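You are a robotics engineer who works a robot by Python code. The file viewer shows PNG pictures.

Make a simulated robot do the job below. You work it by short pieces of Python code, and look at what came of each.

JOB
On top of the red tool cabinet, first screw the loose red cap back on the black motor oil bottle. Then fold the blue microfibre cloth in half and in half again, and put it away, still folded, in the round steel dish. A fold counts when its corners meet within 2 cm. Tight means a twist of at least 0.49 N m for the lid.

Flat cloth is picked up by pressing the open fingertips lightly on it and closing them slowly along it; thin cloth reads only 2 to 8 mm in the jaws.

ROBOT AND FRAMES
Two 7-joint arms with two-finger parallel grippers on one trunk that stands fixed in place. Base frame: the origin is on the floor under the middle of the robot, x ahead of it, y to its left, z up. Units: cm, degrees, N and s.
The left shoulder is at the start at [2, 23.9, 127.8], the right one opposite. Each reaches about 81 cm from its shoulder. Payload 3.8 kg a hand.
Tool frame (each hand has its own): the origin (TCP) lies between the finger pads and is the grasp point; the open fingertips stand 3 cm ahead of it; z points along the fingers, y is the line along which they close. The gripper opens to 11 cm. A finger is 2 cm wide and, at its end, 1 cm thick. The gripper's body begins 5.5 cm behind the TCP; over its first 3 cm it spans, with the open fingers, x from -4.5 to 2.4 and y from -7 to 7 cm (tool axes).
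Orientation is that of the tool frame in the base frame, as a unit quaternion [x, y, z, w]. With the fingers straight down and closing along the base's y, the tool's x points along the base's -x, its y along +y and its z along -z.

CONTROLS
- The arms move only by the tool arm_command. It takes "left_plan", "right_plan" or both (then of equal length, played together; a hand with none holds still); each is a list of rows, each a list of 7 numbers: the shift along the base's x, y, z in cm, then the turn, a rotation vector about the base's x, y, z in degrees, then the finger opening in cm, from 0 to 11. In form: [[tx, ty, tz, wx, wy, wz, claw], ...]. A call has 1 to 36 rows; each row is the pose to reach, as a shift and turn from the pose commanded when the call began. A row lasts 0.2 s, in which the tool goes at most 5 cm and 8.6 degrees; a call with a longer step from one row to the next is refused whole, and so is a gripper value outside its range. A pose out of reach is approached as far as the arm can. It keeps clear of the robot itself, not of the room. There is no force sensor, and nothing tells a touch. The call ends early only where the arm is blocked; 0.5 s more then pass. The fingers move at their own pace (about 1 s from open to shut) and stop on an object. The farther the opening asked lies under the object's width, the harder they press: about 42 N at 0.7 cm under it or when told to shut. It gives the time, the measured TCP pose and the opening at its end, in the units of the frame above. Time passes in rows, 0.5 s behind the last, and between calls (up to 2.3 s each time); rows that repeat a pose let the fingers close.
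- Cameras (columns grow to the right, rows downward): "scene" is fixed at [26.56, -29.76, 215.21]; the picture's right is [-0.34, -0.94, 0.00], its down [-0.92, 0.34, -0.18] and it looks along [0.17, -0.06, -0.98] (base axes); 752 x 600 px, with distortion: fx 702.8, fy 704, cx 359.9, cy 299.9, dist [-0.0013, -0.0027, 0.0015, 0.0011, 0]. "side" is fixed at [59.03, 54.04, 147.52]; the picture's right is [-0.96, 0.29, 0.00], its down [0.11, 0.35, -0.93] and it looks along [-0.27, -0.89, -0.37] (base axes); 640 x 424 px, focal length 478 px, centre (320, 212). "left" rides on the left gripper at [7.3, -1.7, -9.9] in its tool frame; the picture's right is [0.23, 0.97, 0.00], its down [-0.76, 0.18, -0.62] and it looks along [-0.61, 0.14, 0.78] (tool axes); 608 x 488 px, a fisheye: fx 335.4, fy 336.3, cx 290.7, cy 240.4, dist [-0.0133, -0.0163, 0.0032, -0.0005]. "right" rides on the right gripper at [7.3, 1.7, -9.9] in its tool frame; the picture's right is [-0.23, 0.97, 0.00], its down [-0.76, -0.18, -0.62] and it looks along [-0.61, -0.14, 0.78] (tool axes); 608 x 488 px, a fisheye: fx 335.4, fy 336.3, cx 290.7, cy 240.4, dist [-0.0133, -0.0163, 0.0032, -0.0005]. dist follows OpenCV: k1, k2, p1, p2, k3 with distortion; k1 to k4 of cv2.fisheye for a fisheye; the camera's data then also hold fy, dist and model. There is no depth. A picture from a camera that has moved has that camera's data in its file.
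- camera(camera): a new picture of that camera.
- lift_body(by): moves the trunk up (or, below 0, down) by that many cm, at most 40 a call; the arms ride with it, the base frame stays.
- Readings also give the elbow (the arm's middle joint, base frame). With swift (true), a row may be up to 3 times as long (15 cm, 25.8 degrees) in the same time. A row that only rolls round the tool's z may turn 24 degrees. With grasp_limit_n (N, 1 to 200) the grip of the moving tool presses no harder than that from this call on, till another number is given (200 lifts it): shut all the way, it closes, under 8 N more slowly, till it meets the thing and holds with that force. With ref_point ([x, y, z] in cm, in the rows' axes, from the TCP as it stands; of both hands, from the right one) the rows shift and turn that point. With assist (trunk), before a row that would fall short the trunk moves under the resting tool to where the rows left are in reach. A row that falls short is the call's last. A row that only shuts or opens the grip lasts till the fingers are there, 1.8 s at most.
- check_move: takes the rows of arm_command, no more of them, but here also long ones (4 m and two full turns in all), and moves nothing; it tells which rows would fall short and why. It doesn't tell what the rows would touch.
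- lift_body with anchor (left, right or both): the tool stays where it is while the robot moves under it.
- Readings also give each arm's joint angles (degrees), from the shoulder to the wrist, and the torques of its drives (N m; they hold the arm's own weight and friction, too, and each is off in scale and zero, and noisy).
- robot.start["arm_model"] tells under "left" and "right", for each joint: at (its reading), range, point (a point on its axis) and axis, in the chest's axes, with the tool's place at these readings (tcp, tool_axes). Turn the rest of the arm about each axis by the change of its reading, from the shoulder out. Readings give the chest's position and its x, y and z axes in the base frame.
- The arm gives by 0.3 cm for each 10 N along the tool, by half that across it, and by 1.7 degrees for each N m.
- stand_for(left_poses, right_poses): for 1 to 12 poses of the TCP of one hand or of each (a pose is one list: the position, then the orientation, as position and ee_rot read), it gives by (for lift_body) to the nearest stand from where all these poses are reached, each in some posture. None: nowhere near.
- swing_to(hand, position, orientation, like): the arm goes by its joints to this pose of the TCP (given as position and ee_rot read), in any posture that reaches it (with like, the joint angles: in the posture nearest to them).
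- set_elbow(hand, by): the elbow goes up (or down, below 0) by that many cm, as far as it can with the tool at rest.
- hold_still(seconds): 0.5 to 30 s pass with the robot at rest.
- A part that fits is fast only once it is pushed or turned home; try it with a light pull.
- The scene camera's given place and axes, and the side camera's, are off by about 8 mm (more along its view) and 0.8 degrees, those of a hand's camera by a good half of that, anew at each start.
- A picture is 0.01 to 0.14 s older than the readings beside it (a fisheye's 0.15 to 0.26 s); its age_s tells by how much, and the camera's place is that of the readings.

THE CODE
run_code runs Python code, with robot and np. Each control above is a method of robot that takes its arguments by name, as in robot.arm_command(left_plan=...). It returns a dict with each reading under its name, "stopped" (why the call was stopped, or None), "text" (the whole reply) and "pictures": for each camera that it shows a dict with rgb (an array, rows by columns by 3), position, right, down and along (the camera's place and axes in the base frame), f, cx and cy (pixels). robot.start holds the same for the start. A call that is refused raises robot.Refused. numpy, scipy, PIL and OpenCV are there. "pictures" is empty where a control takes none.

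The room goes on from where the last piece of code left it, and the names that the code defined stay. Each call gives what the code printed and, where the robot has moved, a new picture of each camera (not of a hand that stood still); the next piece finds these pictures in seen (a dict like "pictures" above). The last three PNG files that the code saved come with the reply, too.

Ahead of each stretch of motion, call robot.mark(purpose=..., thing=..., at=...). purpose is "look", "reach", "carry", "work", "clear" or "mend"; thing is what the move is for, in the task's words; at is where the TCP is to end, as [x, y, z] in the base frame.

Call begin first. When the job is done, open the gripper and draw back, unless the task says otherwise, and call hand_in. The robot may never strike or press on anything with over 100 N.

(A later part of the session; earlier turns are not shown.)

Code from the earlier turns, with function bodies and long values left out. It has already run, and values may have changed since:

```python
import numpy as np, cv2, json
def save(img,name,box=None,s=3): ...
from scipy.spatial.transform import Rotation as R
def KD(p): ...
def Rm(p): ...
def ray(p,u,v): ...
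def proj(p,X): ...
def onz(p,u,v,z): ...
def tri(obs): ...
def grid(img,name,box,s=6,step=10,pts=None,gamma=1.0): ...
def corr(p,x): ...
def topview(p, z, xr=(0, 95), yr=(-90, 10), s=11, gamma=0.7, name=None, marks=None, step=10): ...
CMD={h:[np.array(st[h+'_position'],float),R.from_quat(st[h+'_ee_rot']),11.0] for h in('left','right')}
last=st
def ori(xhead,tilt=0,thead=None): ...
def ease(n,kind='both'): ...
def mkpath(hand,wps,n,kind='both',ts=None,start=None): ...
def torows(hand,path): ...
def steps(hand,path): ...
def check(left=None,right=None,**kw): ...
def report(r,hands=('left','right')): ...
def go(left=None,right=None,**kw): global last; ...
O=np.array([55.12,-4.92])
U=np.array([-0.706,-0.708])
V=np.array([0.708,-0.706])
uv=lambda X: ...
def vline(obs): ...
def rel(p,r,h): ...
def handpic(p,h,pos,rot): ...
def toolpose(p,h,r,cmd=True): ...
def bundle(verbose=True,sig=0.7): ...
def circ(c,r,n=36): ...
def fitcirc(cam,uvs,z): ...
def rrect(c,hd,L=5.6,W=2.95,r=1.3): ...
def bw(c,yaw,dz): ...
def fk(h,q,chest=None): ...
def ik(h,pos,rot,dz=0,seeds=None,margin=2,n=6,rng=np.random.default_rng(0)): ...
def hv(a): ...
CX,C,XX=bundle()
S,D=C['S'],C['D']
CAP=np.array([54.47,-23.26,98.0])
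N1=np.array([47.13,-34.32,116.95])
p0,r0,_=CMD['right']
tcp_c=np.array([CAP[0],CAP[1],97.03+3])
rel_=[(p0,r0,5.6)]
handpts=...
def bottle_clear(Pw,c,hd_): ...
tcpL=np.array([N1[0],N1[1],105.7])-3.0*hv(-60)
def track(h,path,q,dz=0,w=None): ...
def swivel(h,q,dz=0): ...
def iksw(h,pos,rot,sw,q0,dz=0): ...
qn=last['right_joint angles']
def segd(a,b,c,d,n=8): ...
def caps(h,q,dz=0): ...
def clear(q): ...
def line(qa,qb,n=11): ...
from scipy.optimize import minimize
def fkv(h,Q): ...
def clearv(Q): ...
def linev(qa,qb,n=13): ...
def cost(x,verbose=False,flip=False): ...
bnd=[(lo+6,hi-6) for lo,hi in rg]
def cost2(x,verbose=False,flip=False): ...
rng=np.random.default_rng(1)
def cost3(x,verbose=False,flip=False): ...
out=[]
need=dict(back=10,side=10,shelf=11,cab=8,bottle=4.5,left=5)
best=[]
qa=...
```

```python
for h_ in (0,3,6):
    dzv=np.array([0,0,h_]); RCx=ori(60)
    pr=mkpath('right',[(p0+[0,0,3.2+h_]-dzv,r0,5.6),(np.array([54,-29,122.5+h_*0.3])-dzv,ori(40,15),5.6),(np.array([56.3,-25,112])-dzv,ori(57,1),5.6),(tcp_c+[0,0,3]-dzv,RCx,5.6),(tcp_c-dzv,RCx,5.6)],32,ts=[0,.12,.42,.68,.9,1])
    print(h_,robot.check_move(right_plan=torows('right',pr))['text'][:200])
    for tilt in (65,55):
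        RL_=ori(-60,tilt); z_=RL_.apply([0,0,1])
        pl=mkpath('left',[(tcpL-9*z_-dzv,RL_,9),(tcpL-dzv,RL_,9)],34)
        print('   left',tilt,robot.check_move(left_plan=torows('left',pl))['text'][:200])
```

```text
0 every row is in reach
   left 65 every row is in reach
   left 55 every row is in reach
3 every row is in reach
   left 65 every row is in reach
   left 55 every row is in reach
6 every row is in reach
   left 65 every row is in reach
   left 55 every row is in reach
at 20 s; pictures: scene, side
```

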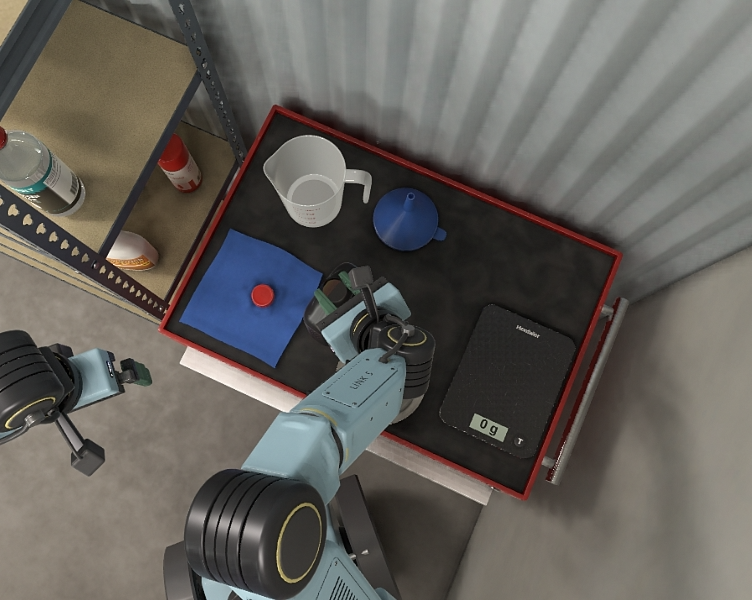

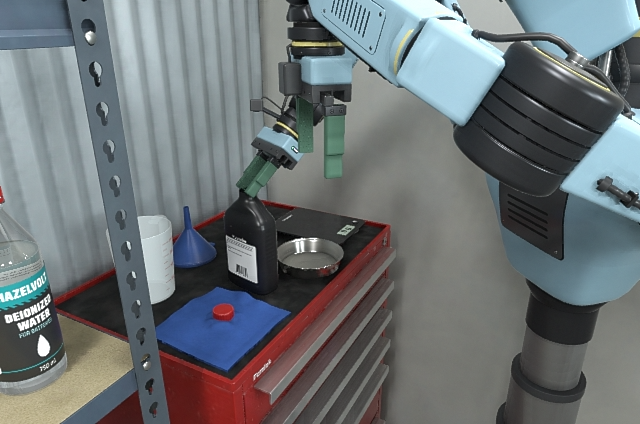

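```python
RC=ori(60); tcp_c=np.array([CAP[0],CAP[1],97.1+3])
robot.mark(purpose='clear',thing='black motor oil bottle',at=[round(float(x),1) for x in p0])
pr=mkpath('right',[(p0+[0,0,3.2],r0,5.6),([54,-29,122.5],ori(40,15),5.6),([56.3,-25,112],ori(57,1),5.6),(tcp_c+[0,0,3],RC,5.6),(tcp_c,RC,5.6)],29,ts=[0,.13,.47,.72,.9,1],start=(p0,r0,5.6))
print(steps('right',pr),[round(float(bottle_clear(p+r_.apply(handpts),N1,120)),1) for p,r_,g in pr])
txt=robot.check_move(right_plan=torows('right',rel_+pr))['text']; print(txt)
if txt.startswith('every') and steps('right',pr)[1]<8.6:
    r=go(right=rel_)
    robot.mark(purpose='reach',thing='red cap',at=[round(float(x),1) for x in tcp_c])
    r=go(right=pr)
```

```text
(np.float64(3.3305766667929637), np.float64(6.738284143162518)) [1.0, 1.0, 1.0, 1.1, 1.4, 1.9, 2.3, 2.4, 2.4, 2.6, 3.3, 4.7, 5.9, 6.8, 7.0, 7.1, 6.7, 5.4, 4.9, 4.1, 3.8, 3.6, 3.6, 3.6, 3.6, 3.6, 3.6, 3.6, 3.6]
every row is in reach
right pos [45.82, -34.63, 118.75] err [ 0.17  0.   -0.01] roterr [-0.08  0.14 -0.01] gap 5.61 
   q [144.9, -11.7, 141.0, 124.3, 105.9, 54.3, -124.1] tq [10.59, -1.23, -4.08, -3.52, 0.52, 0.25, -0.16] elbow [22.33, -19.27, 152.72]
t 20.8 chest [-0.05, -0.01, 127.89] stopped None
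right pos [54.6, -23.26, 99.87] err [ 0.13  0.   -0.23] roterr [-0.16  0.04 -0.1 ] gap 5.61 
   q [108.5, -23.0, 144.7, 73.4, 53.3, 53.8, -89.2] tq [16.81, 1.07, -5.23, -3.57, -0.01, -0.23, -0.1] elbow [31.15, -13.03, 134.92]
t 26.9 chest [0.02, 0.04, 127.81] stopped None
at 27 s; pictures: scene, right, side
```

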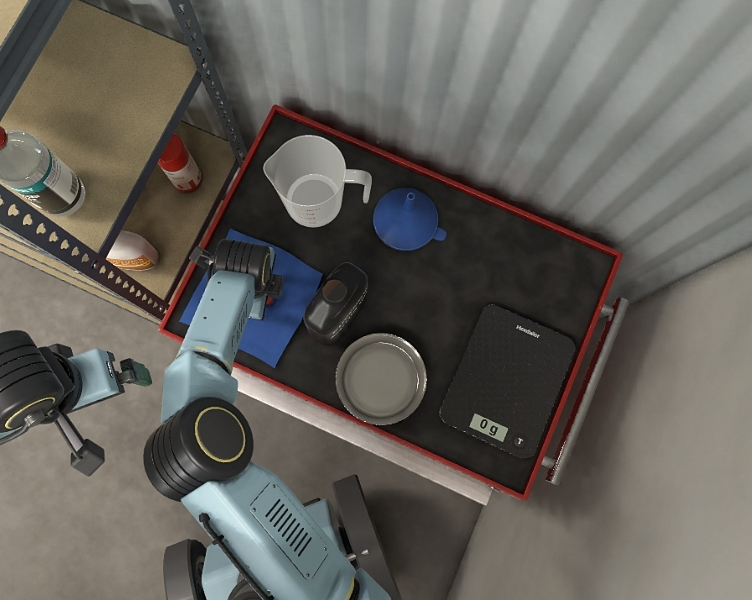

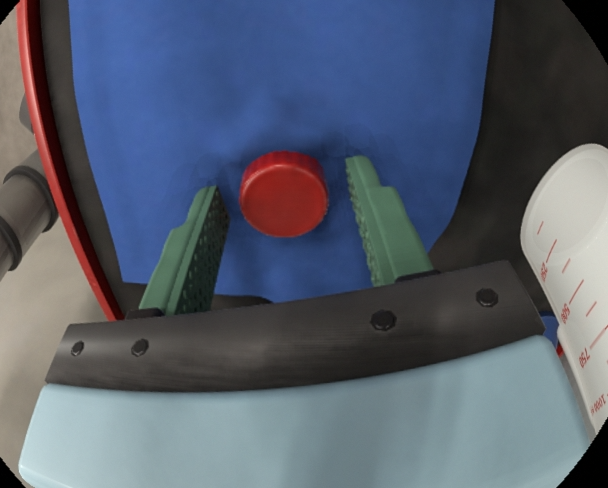

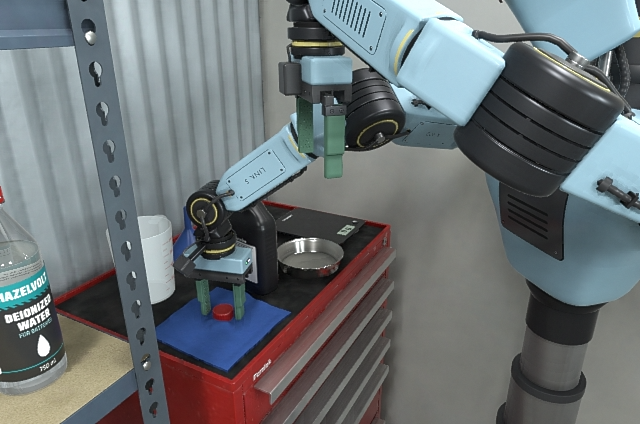

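```python
R5=seen['right']; D5=seen['side']; S5=seen['scene']
tp5=toolpose(R5,'right',last); c5=corr(handpic(R5,'right',*tp5),CX['right']); print(tp5[0])
grid(R5['rgb'],'a.png',(180,125,390,260),6,10,pts=proj(c5,np.vstack([circ(CAP,1.93),circ(CAP-[0,0,1.6],1.93),[tp5[0]+tp5[1].apply([x,y,3]) for x in(-1,1) for y in(-2.8,2.8)]])))
grid(D5['rgb'],'b.png',(190,280,260,335),16,10,pts=proj(D,[tp5[0]+tp5[1].apply([x,y,3]) for x in(-1,1) for y in(-2.8,2.8)]))
grid(S5['rgb'],'c.png',(290,250,385,355),10,10,gamma=0.55)
```

```text
[ 54.57 -23.22  99.96]
at 27 s; pictures: a.png, b.png, c.png
```

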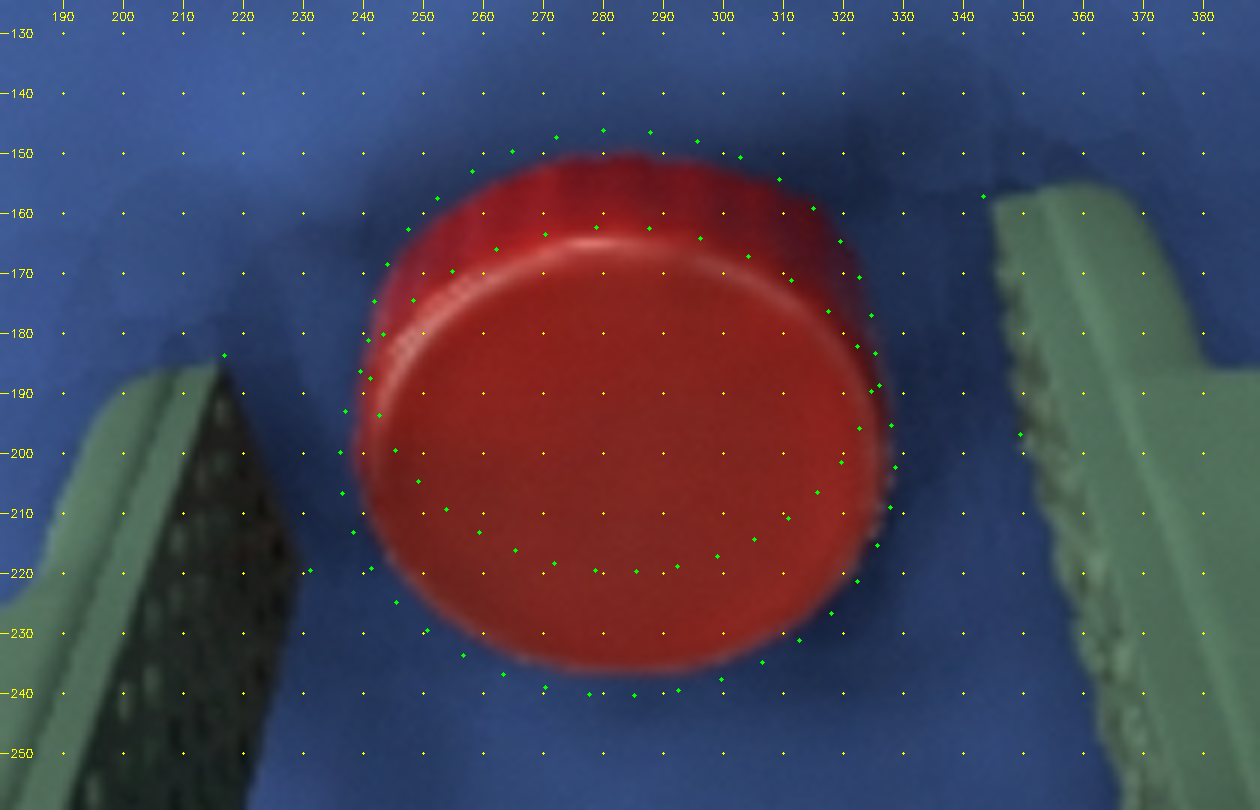

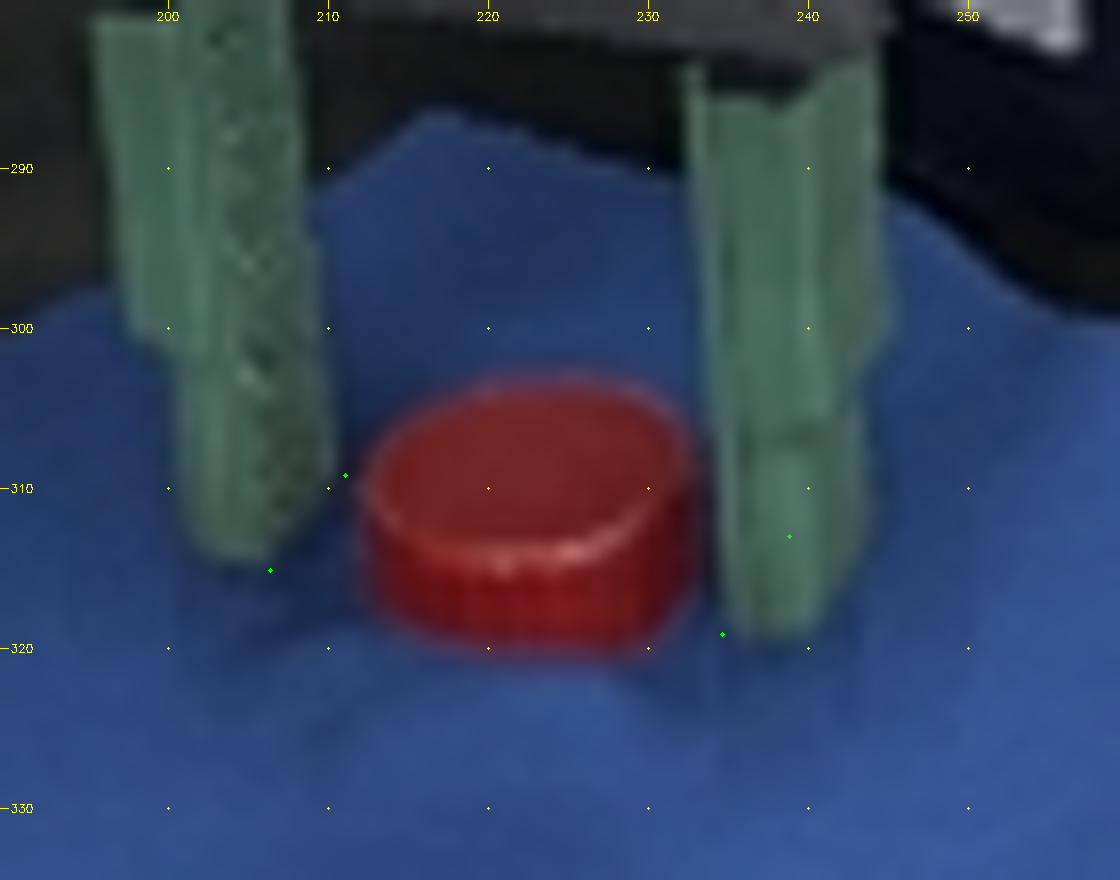

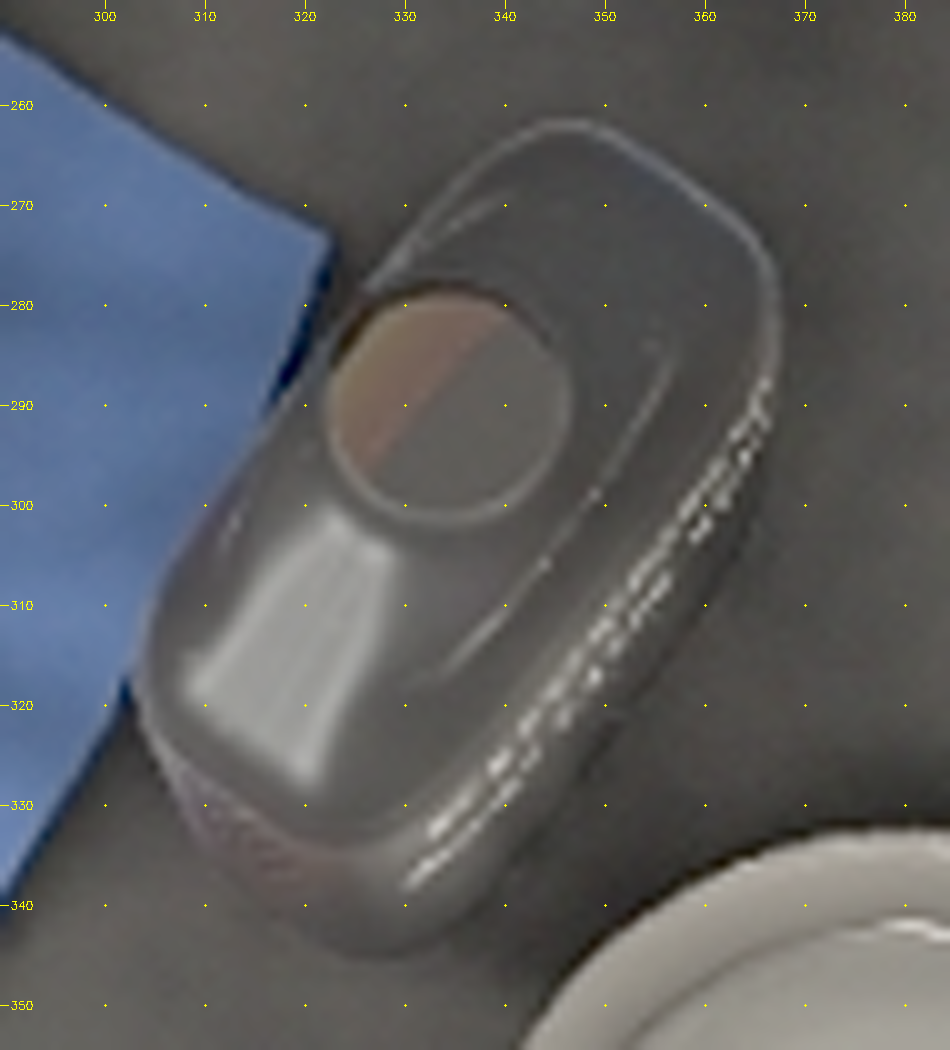

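```python
r=go(right=[(tcp_c,RC,0.0)])
print(onz(S,334.2,289.8,116.95))
a=onz(S,333,332.5,108.6); b=onz(S,365.5,288.5,108.6); print('heading',np.degrees(np.arctan2(*(a-b)[1::-1])),a,b)
```

```text
right pos [54.61, -23.26, 99.88] err [ 0.14  0.   -0.22] roterr [-0.26 -0.02 -0.16] gap 3.85 
   q [108.5, -23.0, 144.7, 73.4, 53.3, 53.8, -89.2] tq [16.72, 0.89, -5.41, -3.36, -0.07, -0.17, -0.1] elbow [31.15, -13.03, 134.92]
t 27.7 chest [0.02, 0.04, 127.81] stopped None
[ 47.01 -34.32 116.95]
heading 123.56248622465225 [ 42.5  -32.22 108.6 ] [ 47.22 -39.34 108.6 ]
at 28 s; pictures: scene, right, side
```

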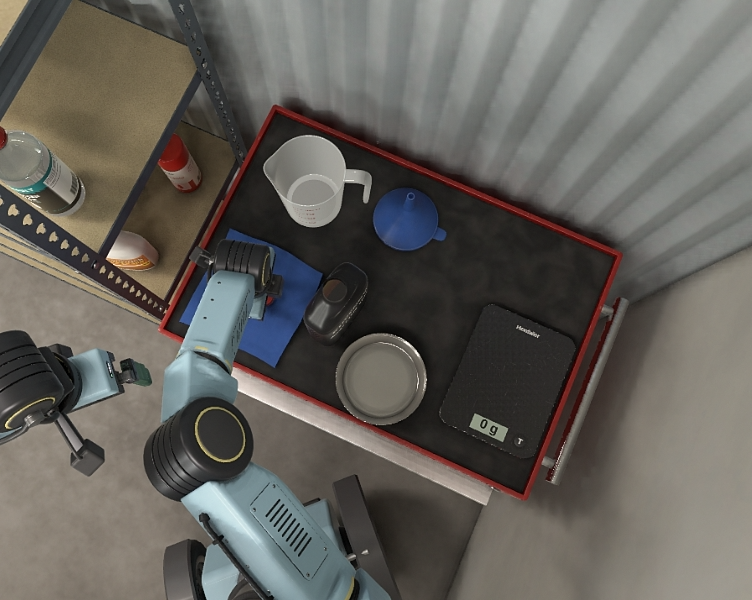

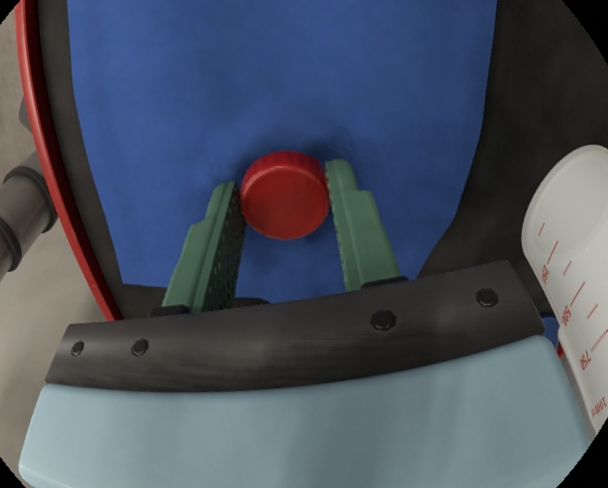

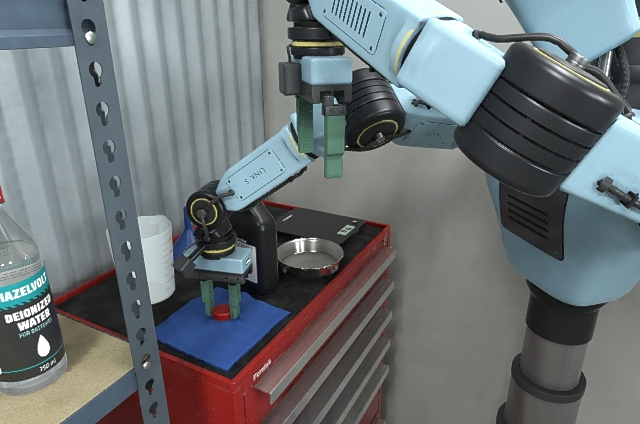

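```python
N1=np.array([47.05,-34.32,116.95]); HB=-58
RL=ori(HB,64); zL=RL.apply([0,0,1]); tcpL=np.array([N1[0],N1[1],105.7])-3.0*hv(HB)
XS=132
hover=np.array([N1[0],N1[1],122.6])
pr=mkpath('right',[(tcp_c+[0.3,-0.2,4],ori(61),0),([56.2,-25.3,113],ori(82),0),([54,-29,122.3],ori(106),0),(hover+[0,0,0.3],ori(XS),0)],22,ts=[0,.14,.44,.74,1])
pr+=[pr[-1]]*12
preL=tcpL-8*zL
pl=[tuple(CMD['left'])]*6+mkpath('left',[([40,-14,118],ori(-100,48),9.5),(preL,RL,9)],28)
print(steps('right',pr),steps('left',pl))
tr=track('right',pr,last['right_joint angles']); tl=track('left',pl,last['left_joint angles'])
for i in range(0,34,3):
    cr=caps('right',tr[i][0])[0]; cl=caps('left',tl[i][0])[0]
    print(i,round(min(segd(a,b,c,d)-r1-r2 for a,b,r1 in cr for c,d,r2 in cl),1),tr[i][0].round(),tl[i][0].round(),tl[i][1],round(float(bottle_clear(pr[i][0]+pr[i][1].apply(np.vstack([handpts,circ([0,0,3.6],1.95,8)])),N1,122)),1))
print(robot.check_move(right_plan=torows('right',pr+pr[-1:]),left_plan=torows('left',pl+[(tcpL,RL,9)]))['text'])
```

```text
(np.float64(3.27679893669456), np.float64(6.326711379437543)) (np.float64(2.0815001718531616), np.float64(8.46893265221915))
0 2.9 [109. -23. 145.  74.  53.  54. -90.] [ 111.    3.  -73.   70.  -75.  113. -106.] [ 31.74  22.68 140.27] 3.9
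3 2.4 [111. -23. 145.  74.  52.  56. -90.] [ 111.    3.  -73.   70.  -75.  113. -106.] [ 31.74  22.68 140.27] 3.9
6 1.5 [115. -23. 144.  74.  50.  60. -94.] [ 111.    3.  -73.   70.  -74.  113. -105.] [ 31.82  22.78 140.09] 4.1
9 1.9 [ 120.  -19.  144.   69.   44.   67. -106.] [ 109.    4.  -73.   72.  -73.  111. -100.] [ 32.16  23.24 139.29] 5.3
12 4.5 [ 129.  -16.  145.   69.   38.   74. -125.] [106.   5. -72.  74. -70. 107. -89.] [ 32.76  24.14 137.58] 4.6
15 7.9 [ 136.  -13.  147.   76.   33.   72. -146.] [100.   8. -72.  78. -67.  98. -73.] [ 33.54  25.54 134.49] 2.7
18 10.9 [ 141.  -12.  147.   85.   31.   68. -161.] [ 93.  11. -72.  84. -68.  83. -53.] [ 34.05  27.04 130.14] 2.3
21 11.3 [ 143.  -11.  147.   89.   30.   66. -167.] [ 85.  12. -75.  91. -75.  63. -31.] [ 33.98  27.85 125.55] 2.3
24 10.1 [ 143.  -11.  147.   89.   30.   66. -167.] [  82.   11.  -83.   98. -100.   43.    1.] [ 33.84  27.19 123.46] 2.3
27 7.9 [ 143.  -11.  147.   89.   30.   66. -167.] [  75.    4.  -85.   97. -133.   42.   33.] [ 33.25  23.41 119.56] 2.3
30 7.2 [ 143.  -11.  147.   89.   30.   66. -167.] [  68.   -1.  -84.   94. -150.   46.   43.] [ 31.85  20.25 115.91] 2.3
33 7.1 [ 143.  -11.  147.   89.   30.   66. -167.] [  64.   -4.  -83.   91. -158.   48.   48.] [ 30.87  18.48 114.25] 2.3
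every row is in reach
at 28 s; pictures: scene, side
```

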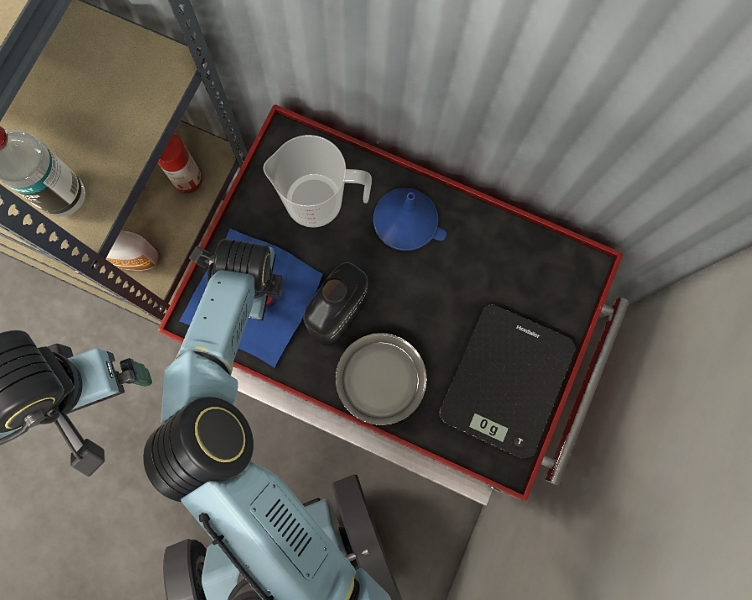

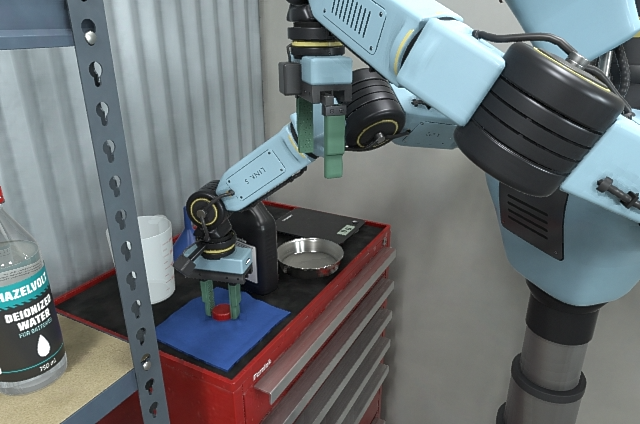

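```python
RL=ori(HB,58); zL=RL.apply([0,0,1]); preL=tcpL-7.5*zL
pr=mkpath('right',[(tcp_c+[0.3,-0.3,4],ori(61),0),([56.2,-25.6,113],ori(82),0),([54,-29,122.3],ori(106),0),(hover+[0,0,0.3],ori(XS),0)],24,ts=[0,.14,.44,.74,1])
pr+=[pr[-1]]*12
l0=CMD['left']
pl=[(l0[0],l0[1],11-2*(i+1)/8) for i in range(8)]+mkpath('left',[([40.5,-14,118.5],ori(-100,43),9),(preL,RL,9)],28,start=(l0[0],l0[1],9))
print(steps('right',pr),steps('left',pl))
txt=robot.check_move(right_plan=torows('right',pr),left_plan=torows('left',pl[:-2]+[pl[-1],(tcpL,RL,9)]))['text']; print(txt)
if txt.startswith('every') and steps('left',pl)[1]<8.6:
    robot.mark(purpose='carry',thing='red cap',at=[round(float(x),1) for x in pr[-1][0]])
    r=go(right=pr,left=pl)
```

```text
(np.float64(2.987621542949746), np.float64(5.804873156996761)) (np.float64(2.125651342732659), np.float64(8.317998336786356))
every row is in reach
left pos [42.21, -26.52, 109.65] err [ 0.12 -0.14 -0.02] roterr [0.08 0.14 0.03] gap 8.99 
   q [83.8, -7.5, -98.4, 86.9, -145.5, 42.1, 63.3] tq [14.13, -1.32, 7.59, 0.57, -0.45, -0.31, -0.06] elbow [33.28, 16.95, 124.31]
right pos [47.12, -34.27, 122.8] err [ 0.07  0.05 -0.1 ] roterr [-0.1   0.05 -0.16] gap 3.85 
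   q [142.5, -11.6, 146.7, 89.3, 30.9, 65.7, -167.7] tq [13.17, -0.5, -4.18, -5.02, -0.08, -0.08, -0.1] elbow [23.52, -18.93, 151.72]
t 35.3 chest [-0.07, -0.02, 127.9] stopped None
at 35 s; pictures: scene, right, left, side
```

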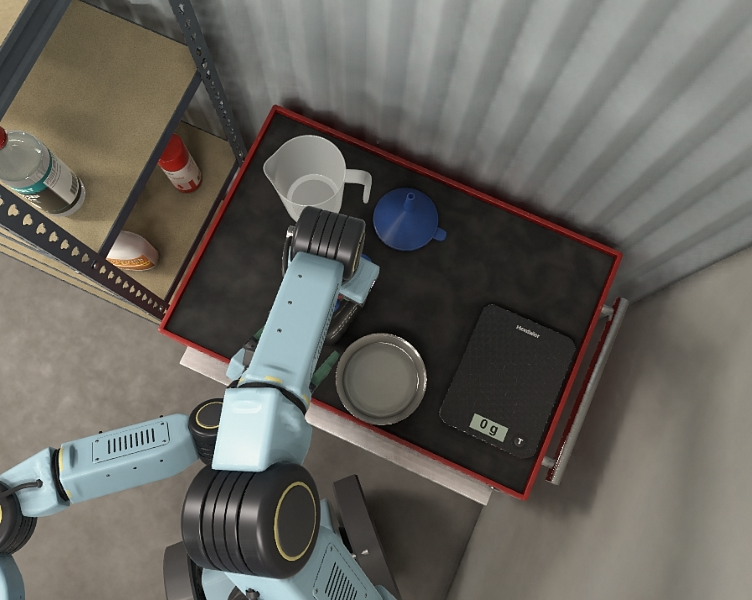

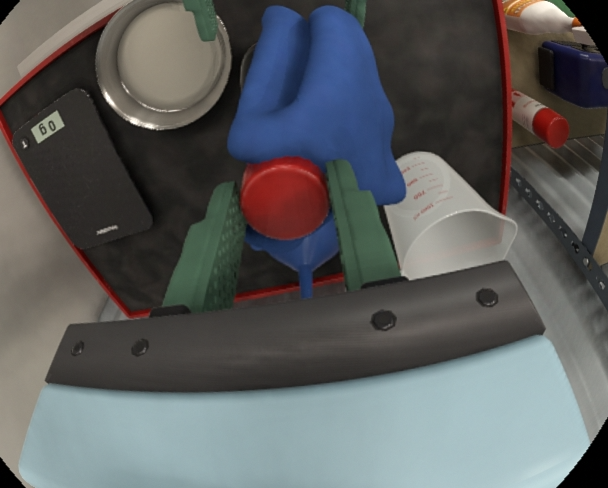

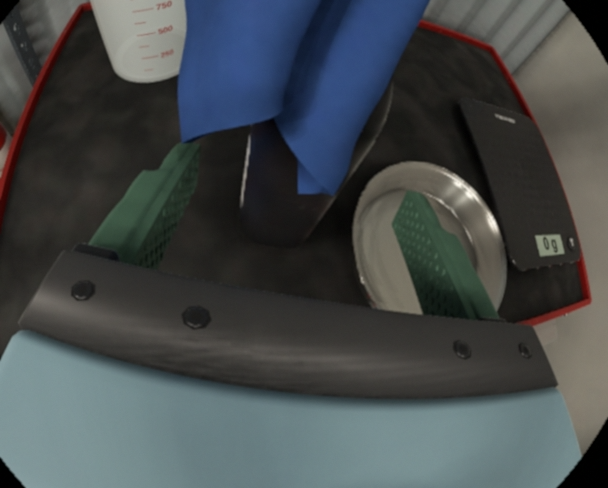

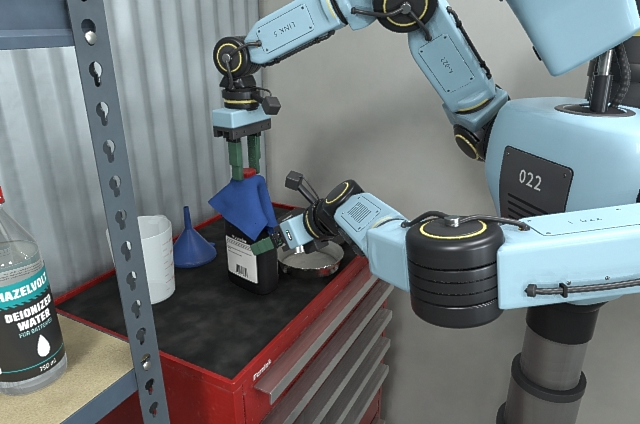

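```python
R6=seen['right']; D6=seen['side']; L6=seen['left']; S6=seen['scene']
grid(D6['rgb'],'a.png',(195,135,300,300),7,10,gamma=0.75)
grid(R6['rgb'],'b.png',(190,0,430,300),4,20,gamma=0.7)
grid(L6['rgb'],'c.png',(150,0,450,270),4,20,gamma=0.7)
```

```text
at 35 s; pictures: a.png, b.png, c.png
```

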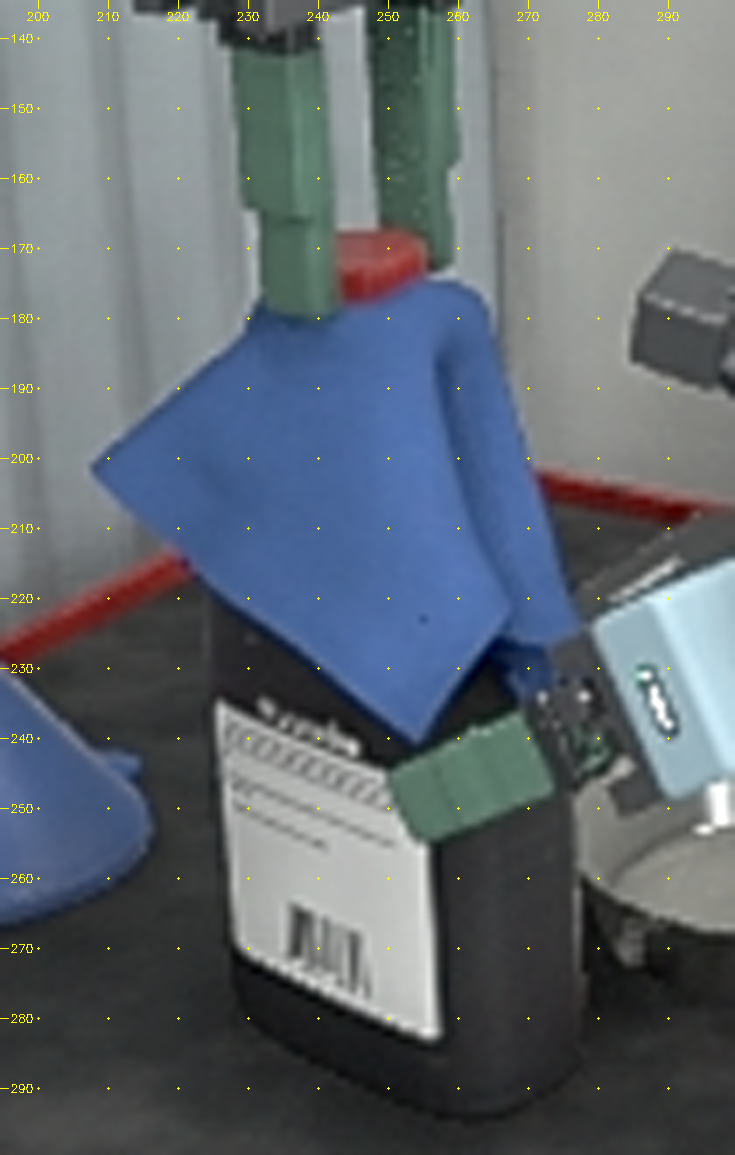

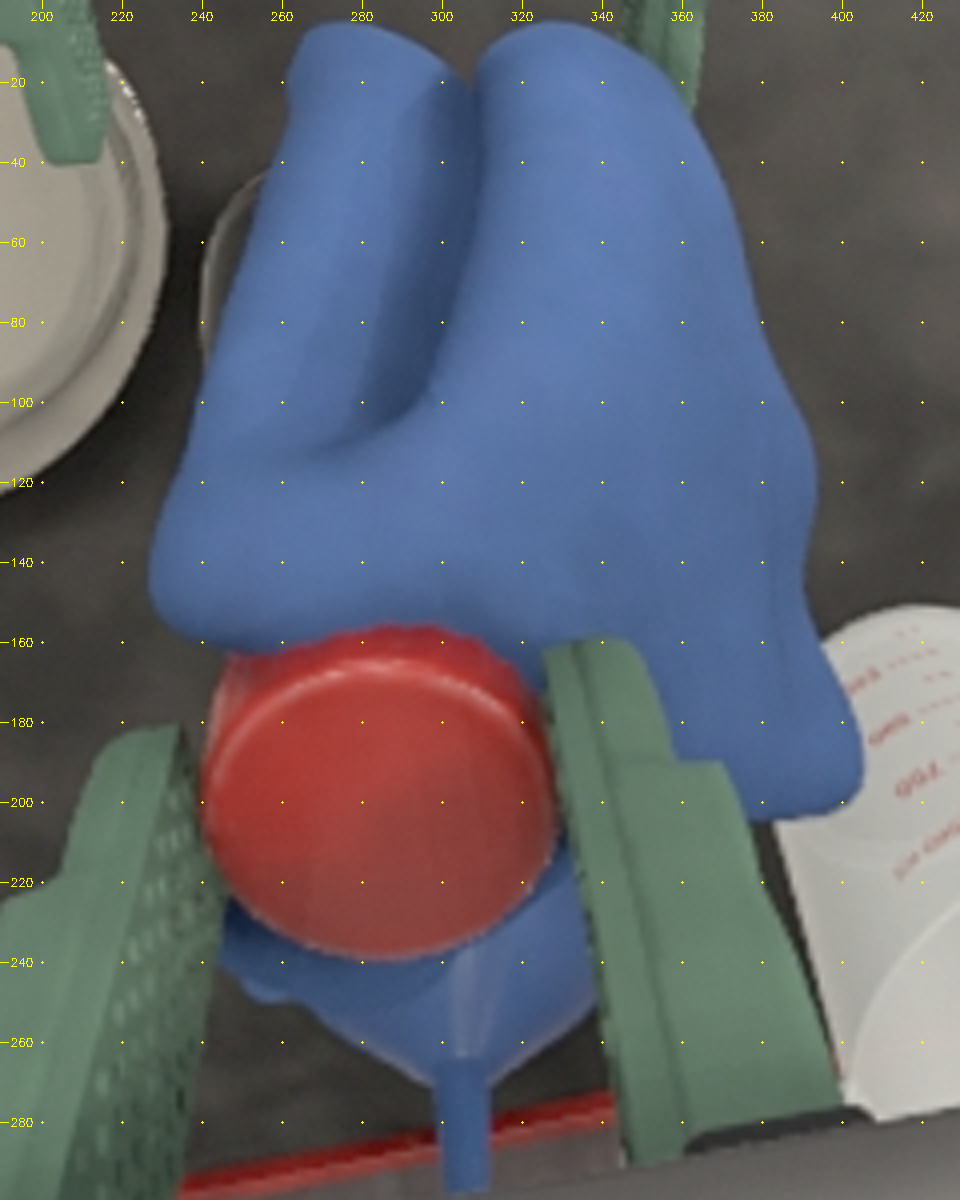

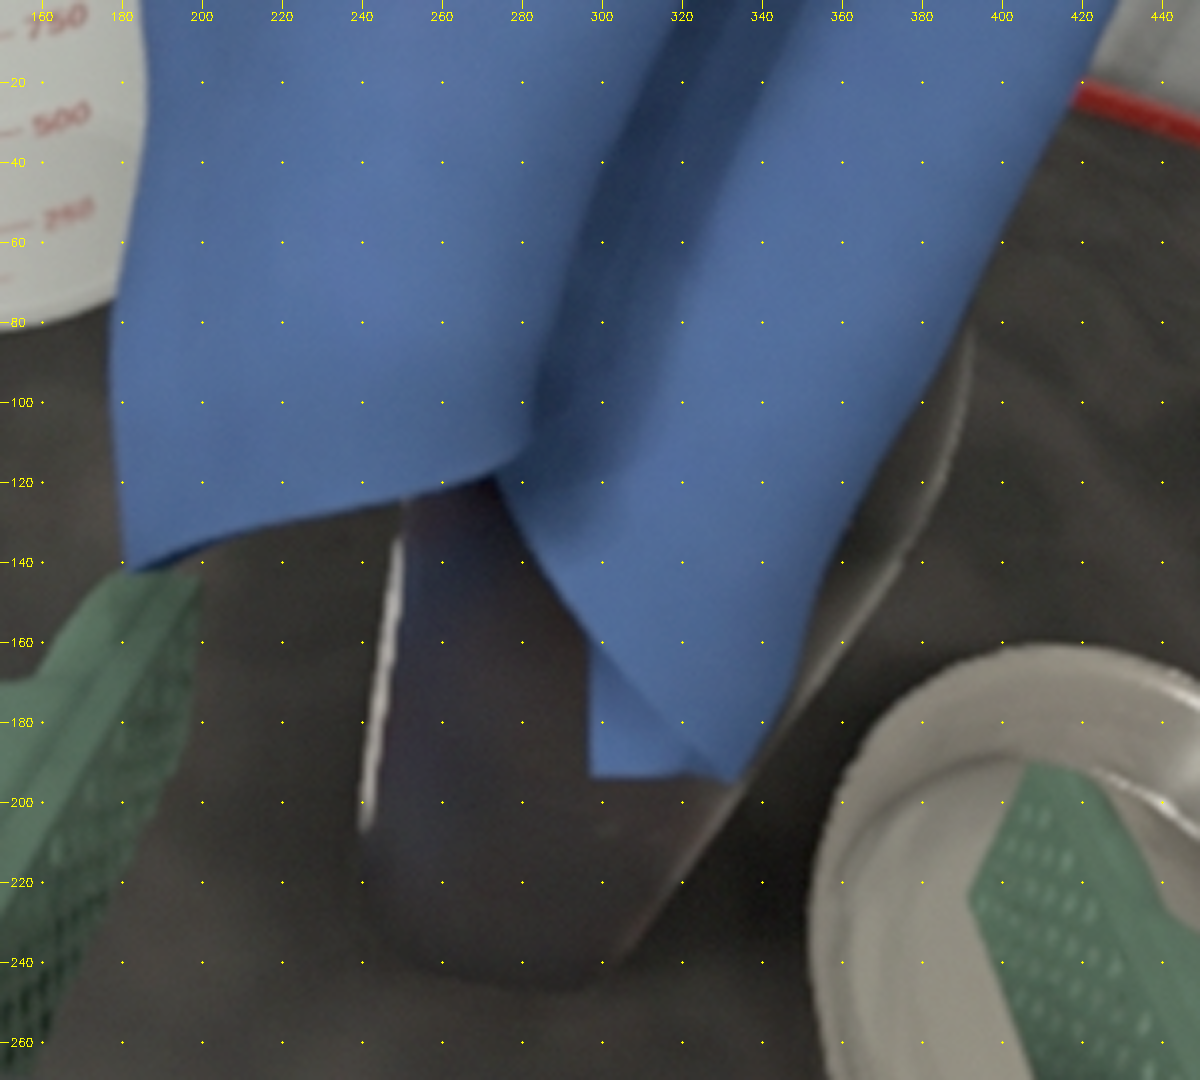

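```python
def xy(u,v,z=0): return np.r_[O+U*u+V*v,z]
cL6=corr(handpic(L6,'left',*toolpose(L6,'left',last)),CX['left']); cR6=corr(handpic(R6,'right',*toolpose(R6,'right',last)),CX['right'])
print('fl',tri([(D,254,240.5),(cL6,182,142)]),'mid',tri([(D,267.5,222),(cL6,281,112)]),'fr',tri([(D,207.5,201),(cR6,400,202)]))
RW=ori(-45,50); WAIT=np.array([43.5,-10,108.])
pl=mkpath('left',[(preL-5*zL,RL,5),(WAIT,RW,0.3)],20,ts=[0,.35,1])
for tgt in ([58.5,-21,119],[59.5,-19.5,118],[58,-22.5,120]):
    pr=mkpath('right',[([53.5,-28.5,123.2],ori(105),0),(tgt,ori(60),0)],20,ts=[0,.45,1])
    ex=[(np.array([tgt[0],tgt[1],112.]),ori(60),0),(xy(15,13.5,100.5),ori(60),0)]
    print(tgt,uv(tgt),robot.check_move(right_plan=torows('right',pr+ex),left_plan=torows('left',pl+pl[-1:]*2))['text'])
tr=track('right',pr+ex,last['right_joint angles']); tl=track('left',pl+pl[-1:]*2,last['left_joint angles'])
print([round(float(min(segd(a,b,c,d)-r1-r2 for a,b,r1 in caps('right',x[0])[0] for c,d,r2 in caps('left',y[0])[0])),1) for x,y in zip(tr,tl)],tl[-1][0].round(),tl[-1][1])
```

```text
fl (array([ 47.59, -25.74, 109.97]), [0.02, 0.02]) mid (array([ 44.67, -27.43, 112.65]), [0.08, 0.08]) fr (array([ 54.82, -33.62, 115.7 ]), [0.01, 0.01])
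[58.5, -21, 119] [ 9.   13.75] every row is in reach
[59.5, -19.5, 118] [ 7.23 13.39] every row is in reach
[58, -22.5, 120] [10.41 14.45] every row is in reach
[6.4, 6.4, 6.4, 6.4, 6.5, 6.8, 7.4, 8.0, 8.8, 9.6, 10.3, 10.8, 10.9, 11.2, 11.6, 12.1, 12.5, 12.7, 12.8, 12.9, 9.9, 6.0] [  86.   16. -100.  111. -144.   56.   70.] [ 33.63  29.81 124.99]
at 35 s; pictures: scene, side
```

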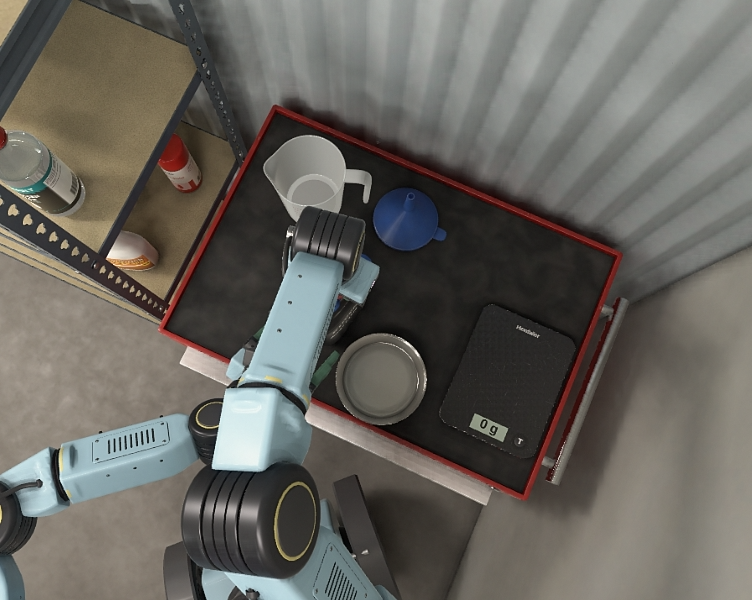

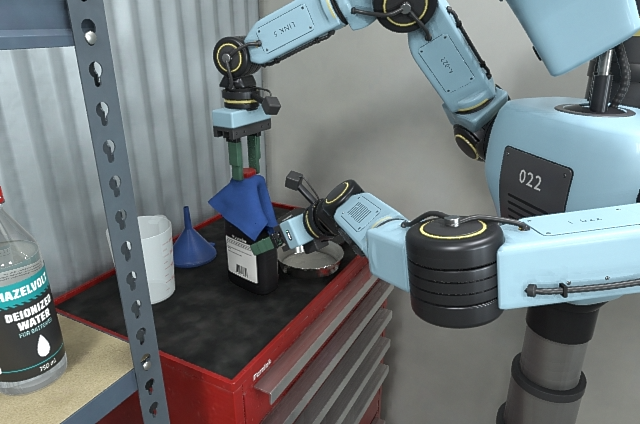

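```python
tgt=np.array([58.5,-21,116.8])
pl=mkpath('left',[(preL-5*zL,RL,9),(WAIT,RW,0.3)],22,ts=[0,.35,1])
pr=[tuple(CMD['right'])]*2+mkpath('right',[([53.5,-28.5,123.0],ori(105),0),(tgt,ori(60),0)],20,ts=[0,.45,1])
txt=robot.check_move(right_plan=torows('right',pr),left_plan=torows('left',pl))['text']; print(txt,steps('right',pr),steps('left',pl))
if txt.startswith('every'):
    robot.mark(purpose='mend',thing='blue microfibre cloth',at=tgt.tolist())
    r=go(right=pr,left=pl)
```

```text
every row is in reach (np.float64(1.588523020751436), np.float64(7.108869814006103)) (np.float64(1.5493317882109148), np.float64(1.8560783466516917))
left pos [43.46, -10.08, 108.17] err [-0.04 -0.08  0.17] roterr [-0.16  0.21 -0.16] gap 0.3 
   q [87.0, 15.6, -100.4, 111.5, -143.9, 54.8, 70.9] tq [14.23, -0.12, 7.81, 0.8, -0.48, -0.26, -0.04] elbow [33.71, 29.79, 125.41]
right pos [58.46, -20.95, 116.94] err [-0.04  0.05  0.14] roterr [-0.06  0.1   0.26] gap 3.85 
   q [117.9, -22.8, 137.0, 57.6, 48.7, 78.0, -79.3] tq [16.79, 2.06, -5.51, -4.19, -0.1, -0.08, -0.08] elbow [29.86, -13.43, 139.94]
t 40.2 chest [-0.03, -0.05, 127.64] stopped None
at 40 s; pictures: scene, right, left, side
```

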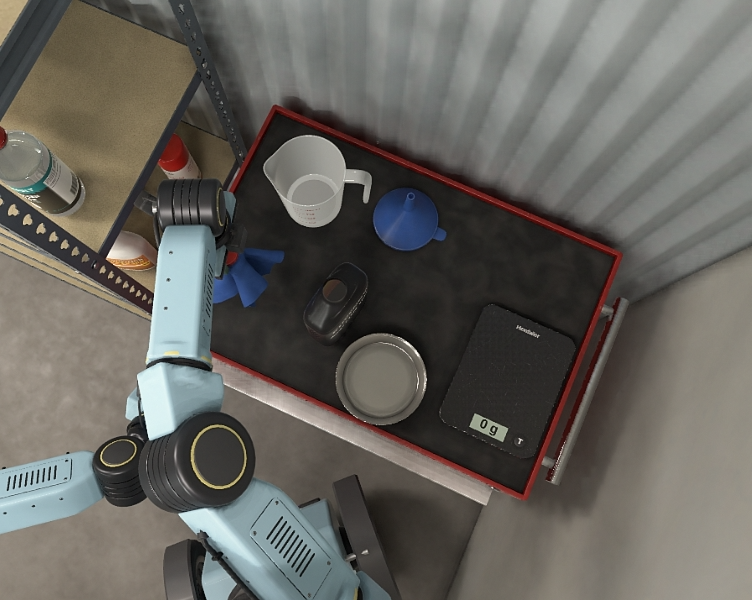

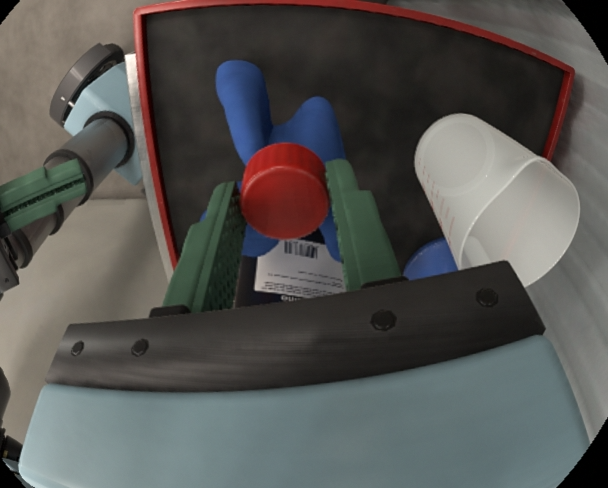

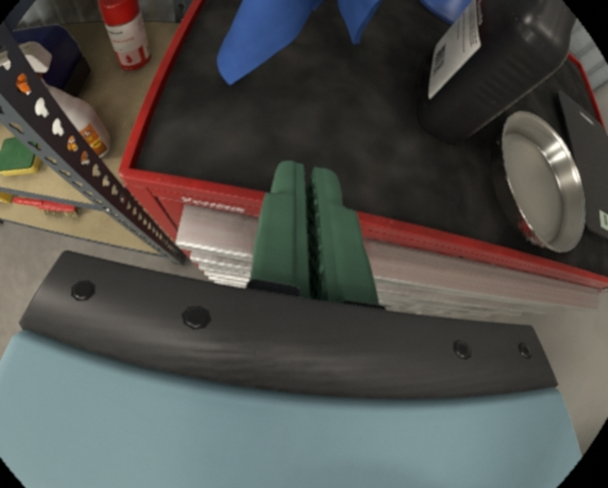

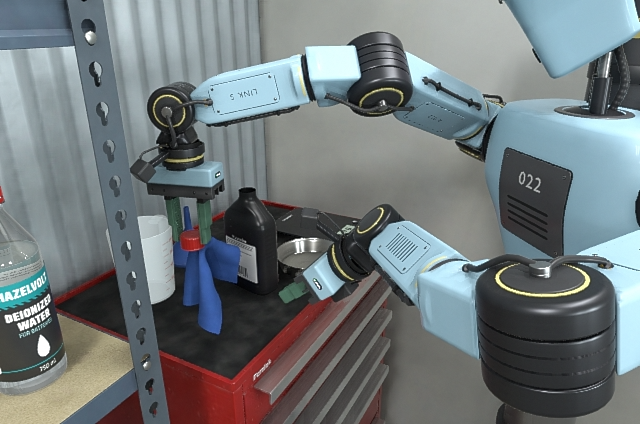

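```python
R7=seen['right']; D7=seen['side']; L7=seen['left']; S7=seen['scene']
grid(D7['rgb'],'a.png',(155,195,265,345),8,10,gamma=0.75)
grid(R7['rgb'],'b.png',(180,40,400,290),5,20,gamma=0.7)
grid(S7['rgb'],'c.png',(195,225,305,325),10,10,gamma=0.7)
```

```text
at 40 s; pictures: a.png, b.png, c.png
```

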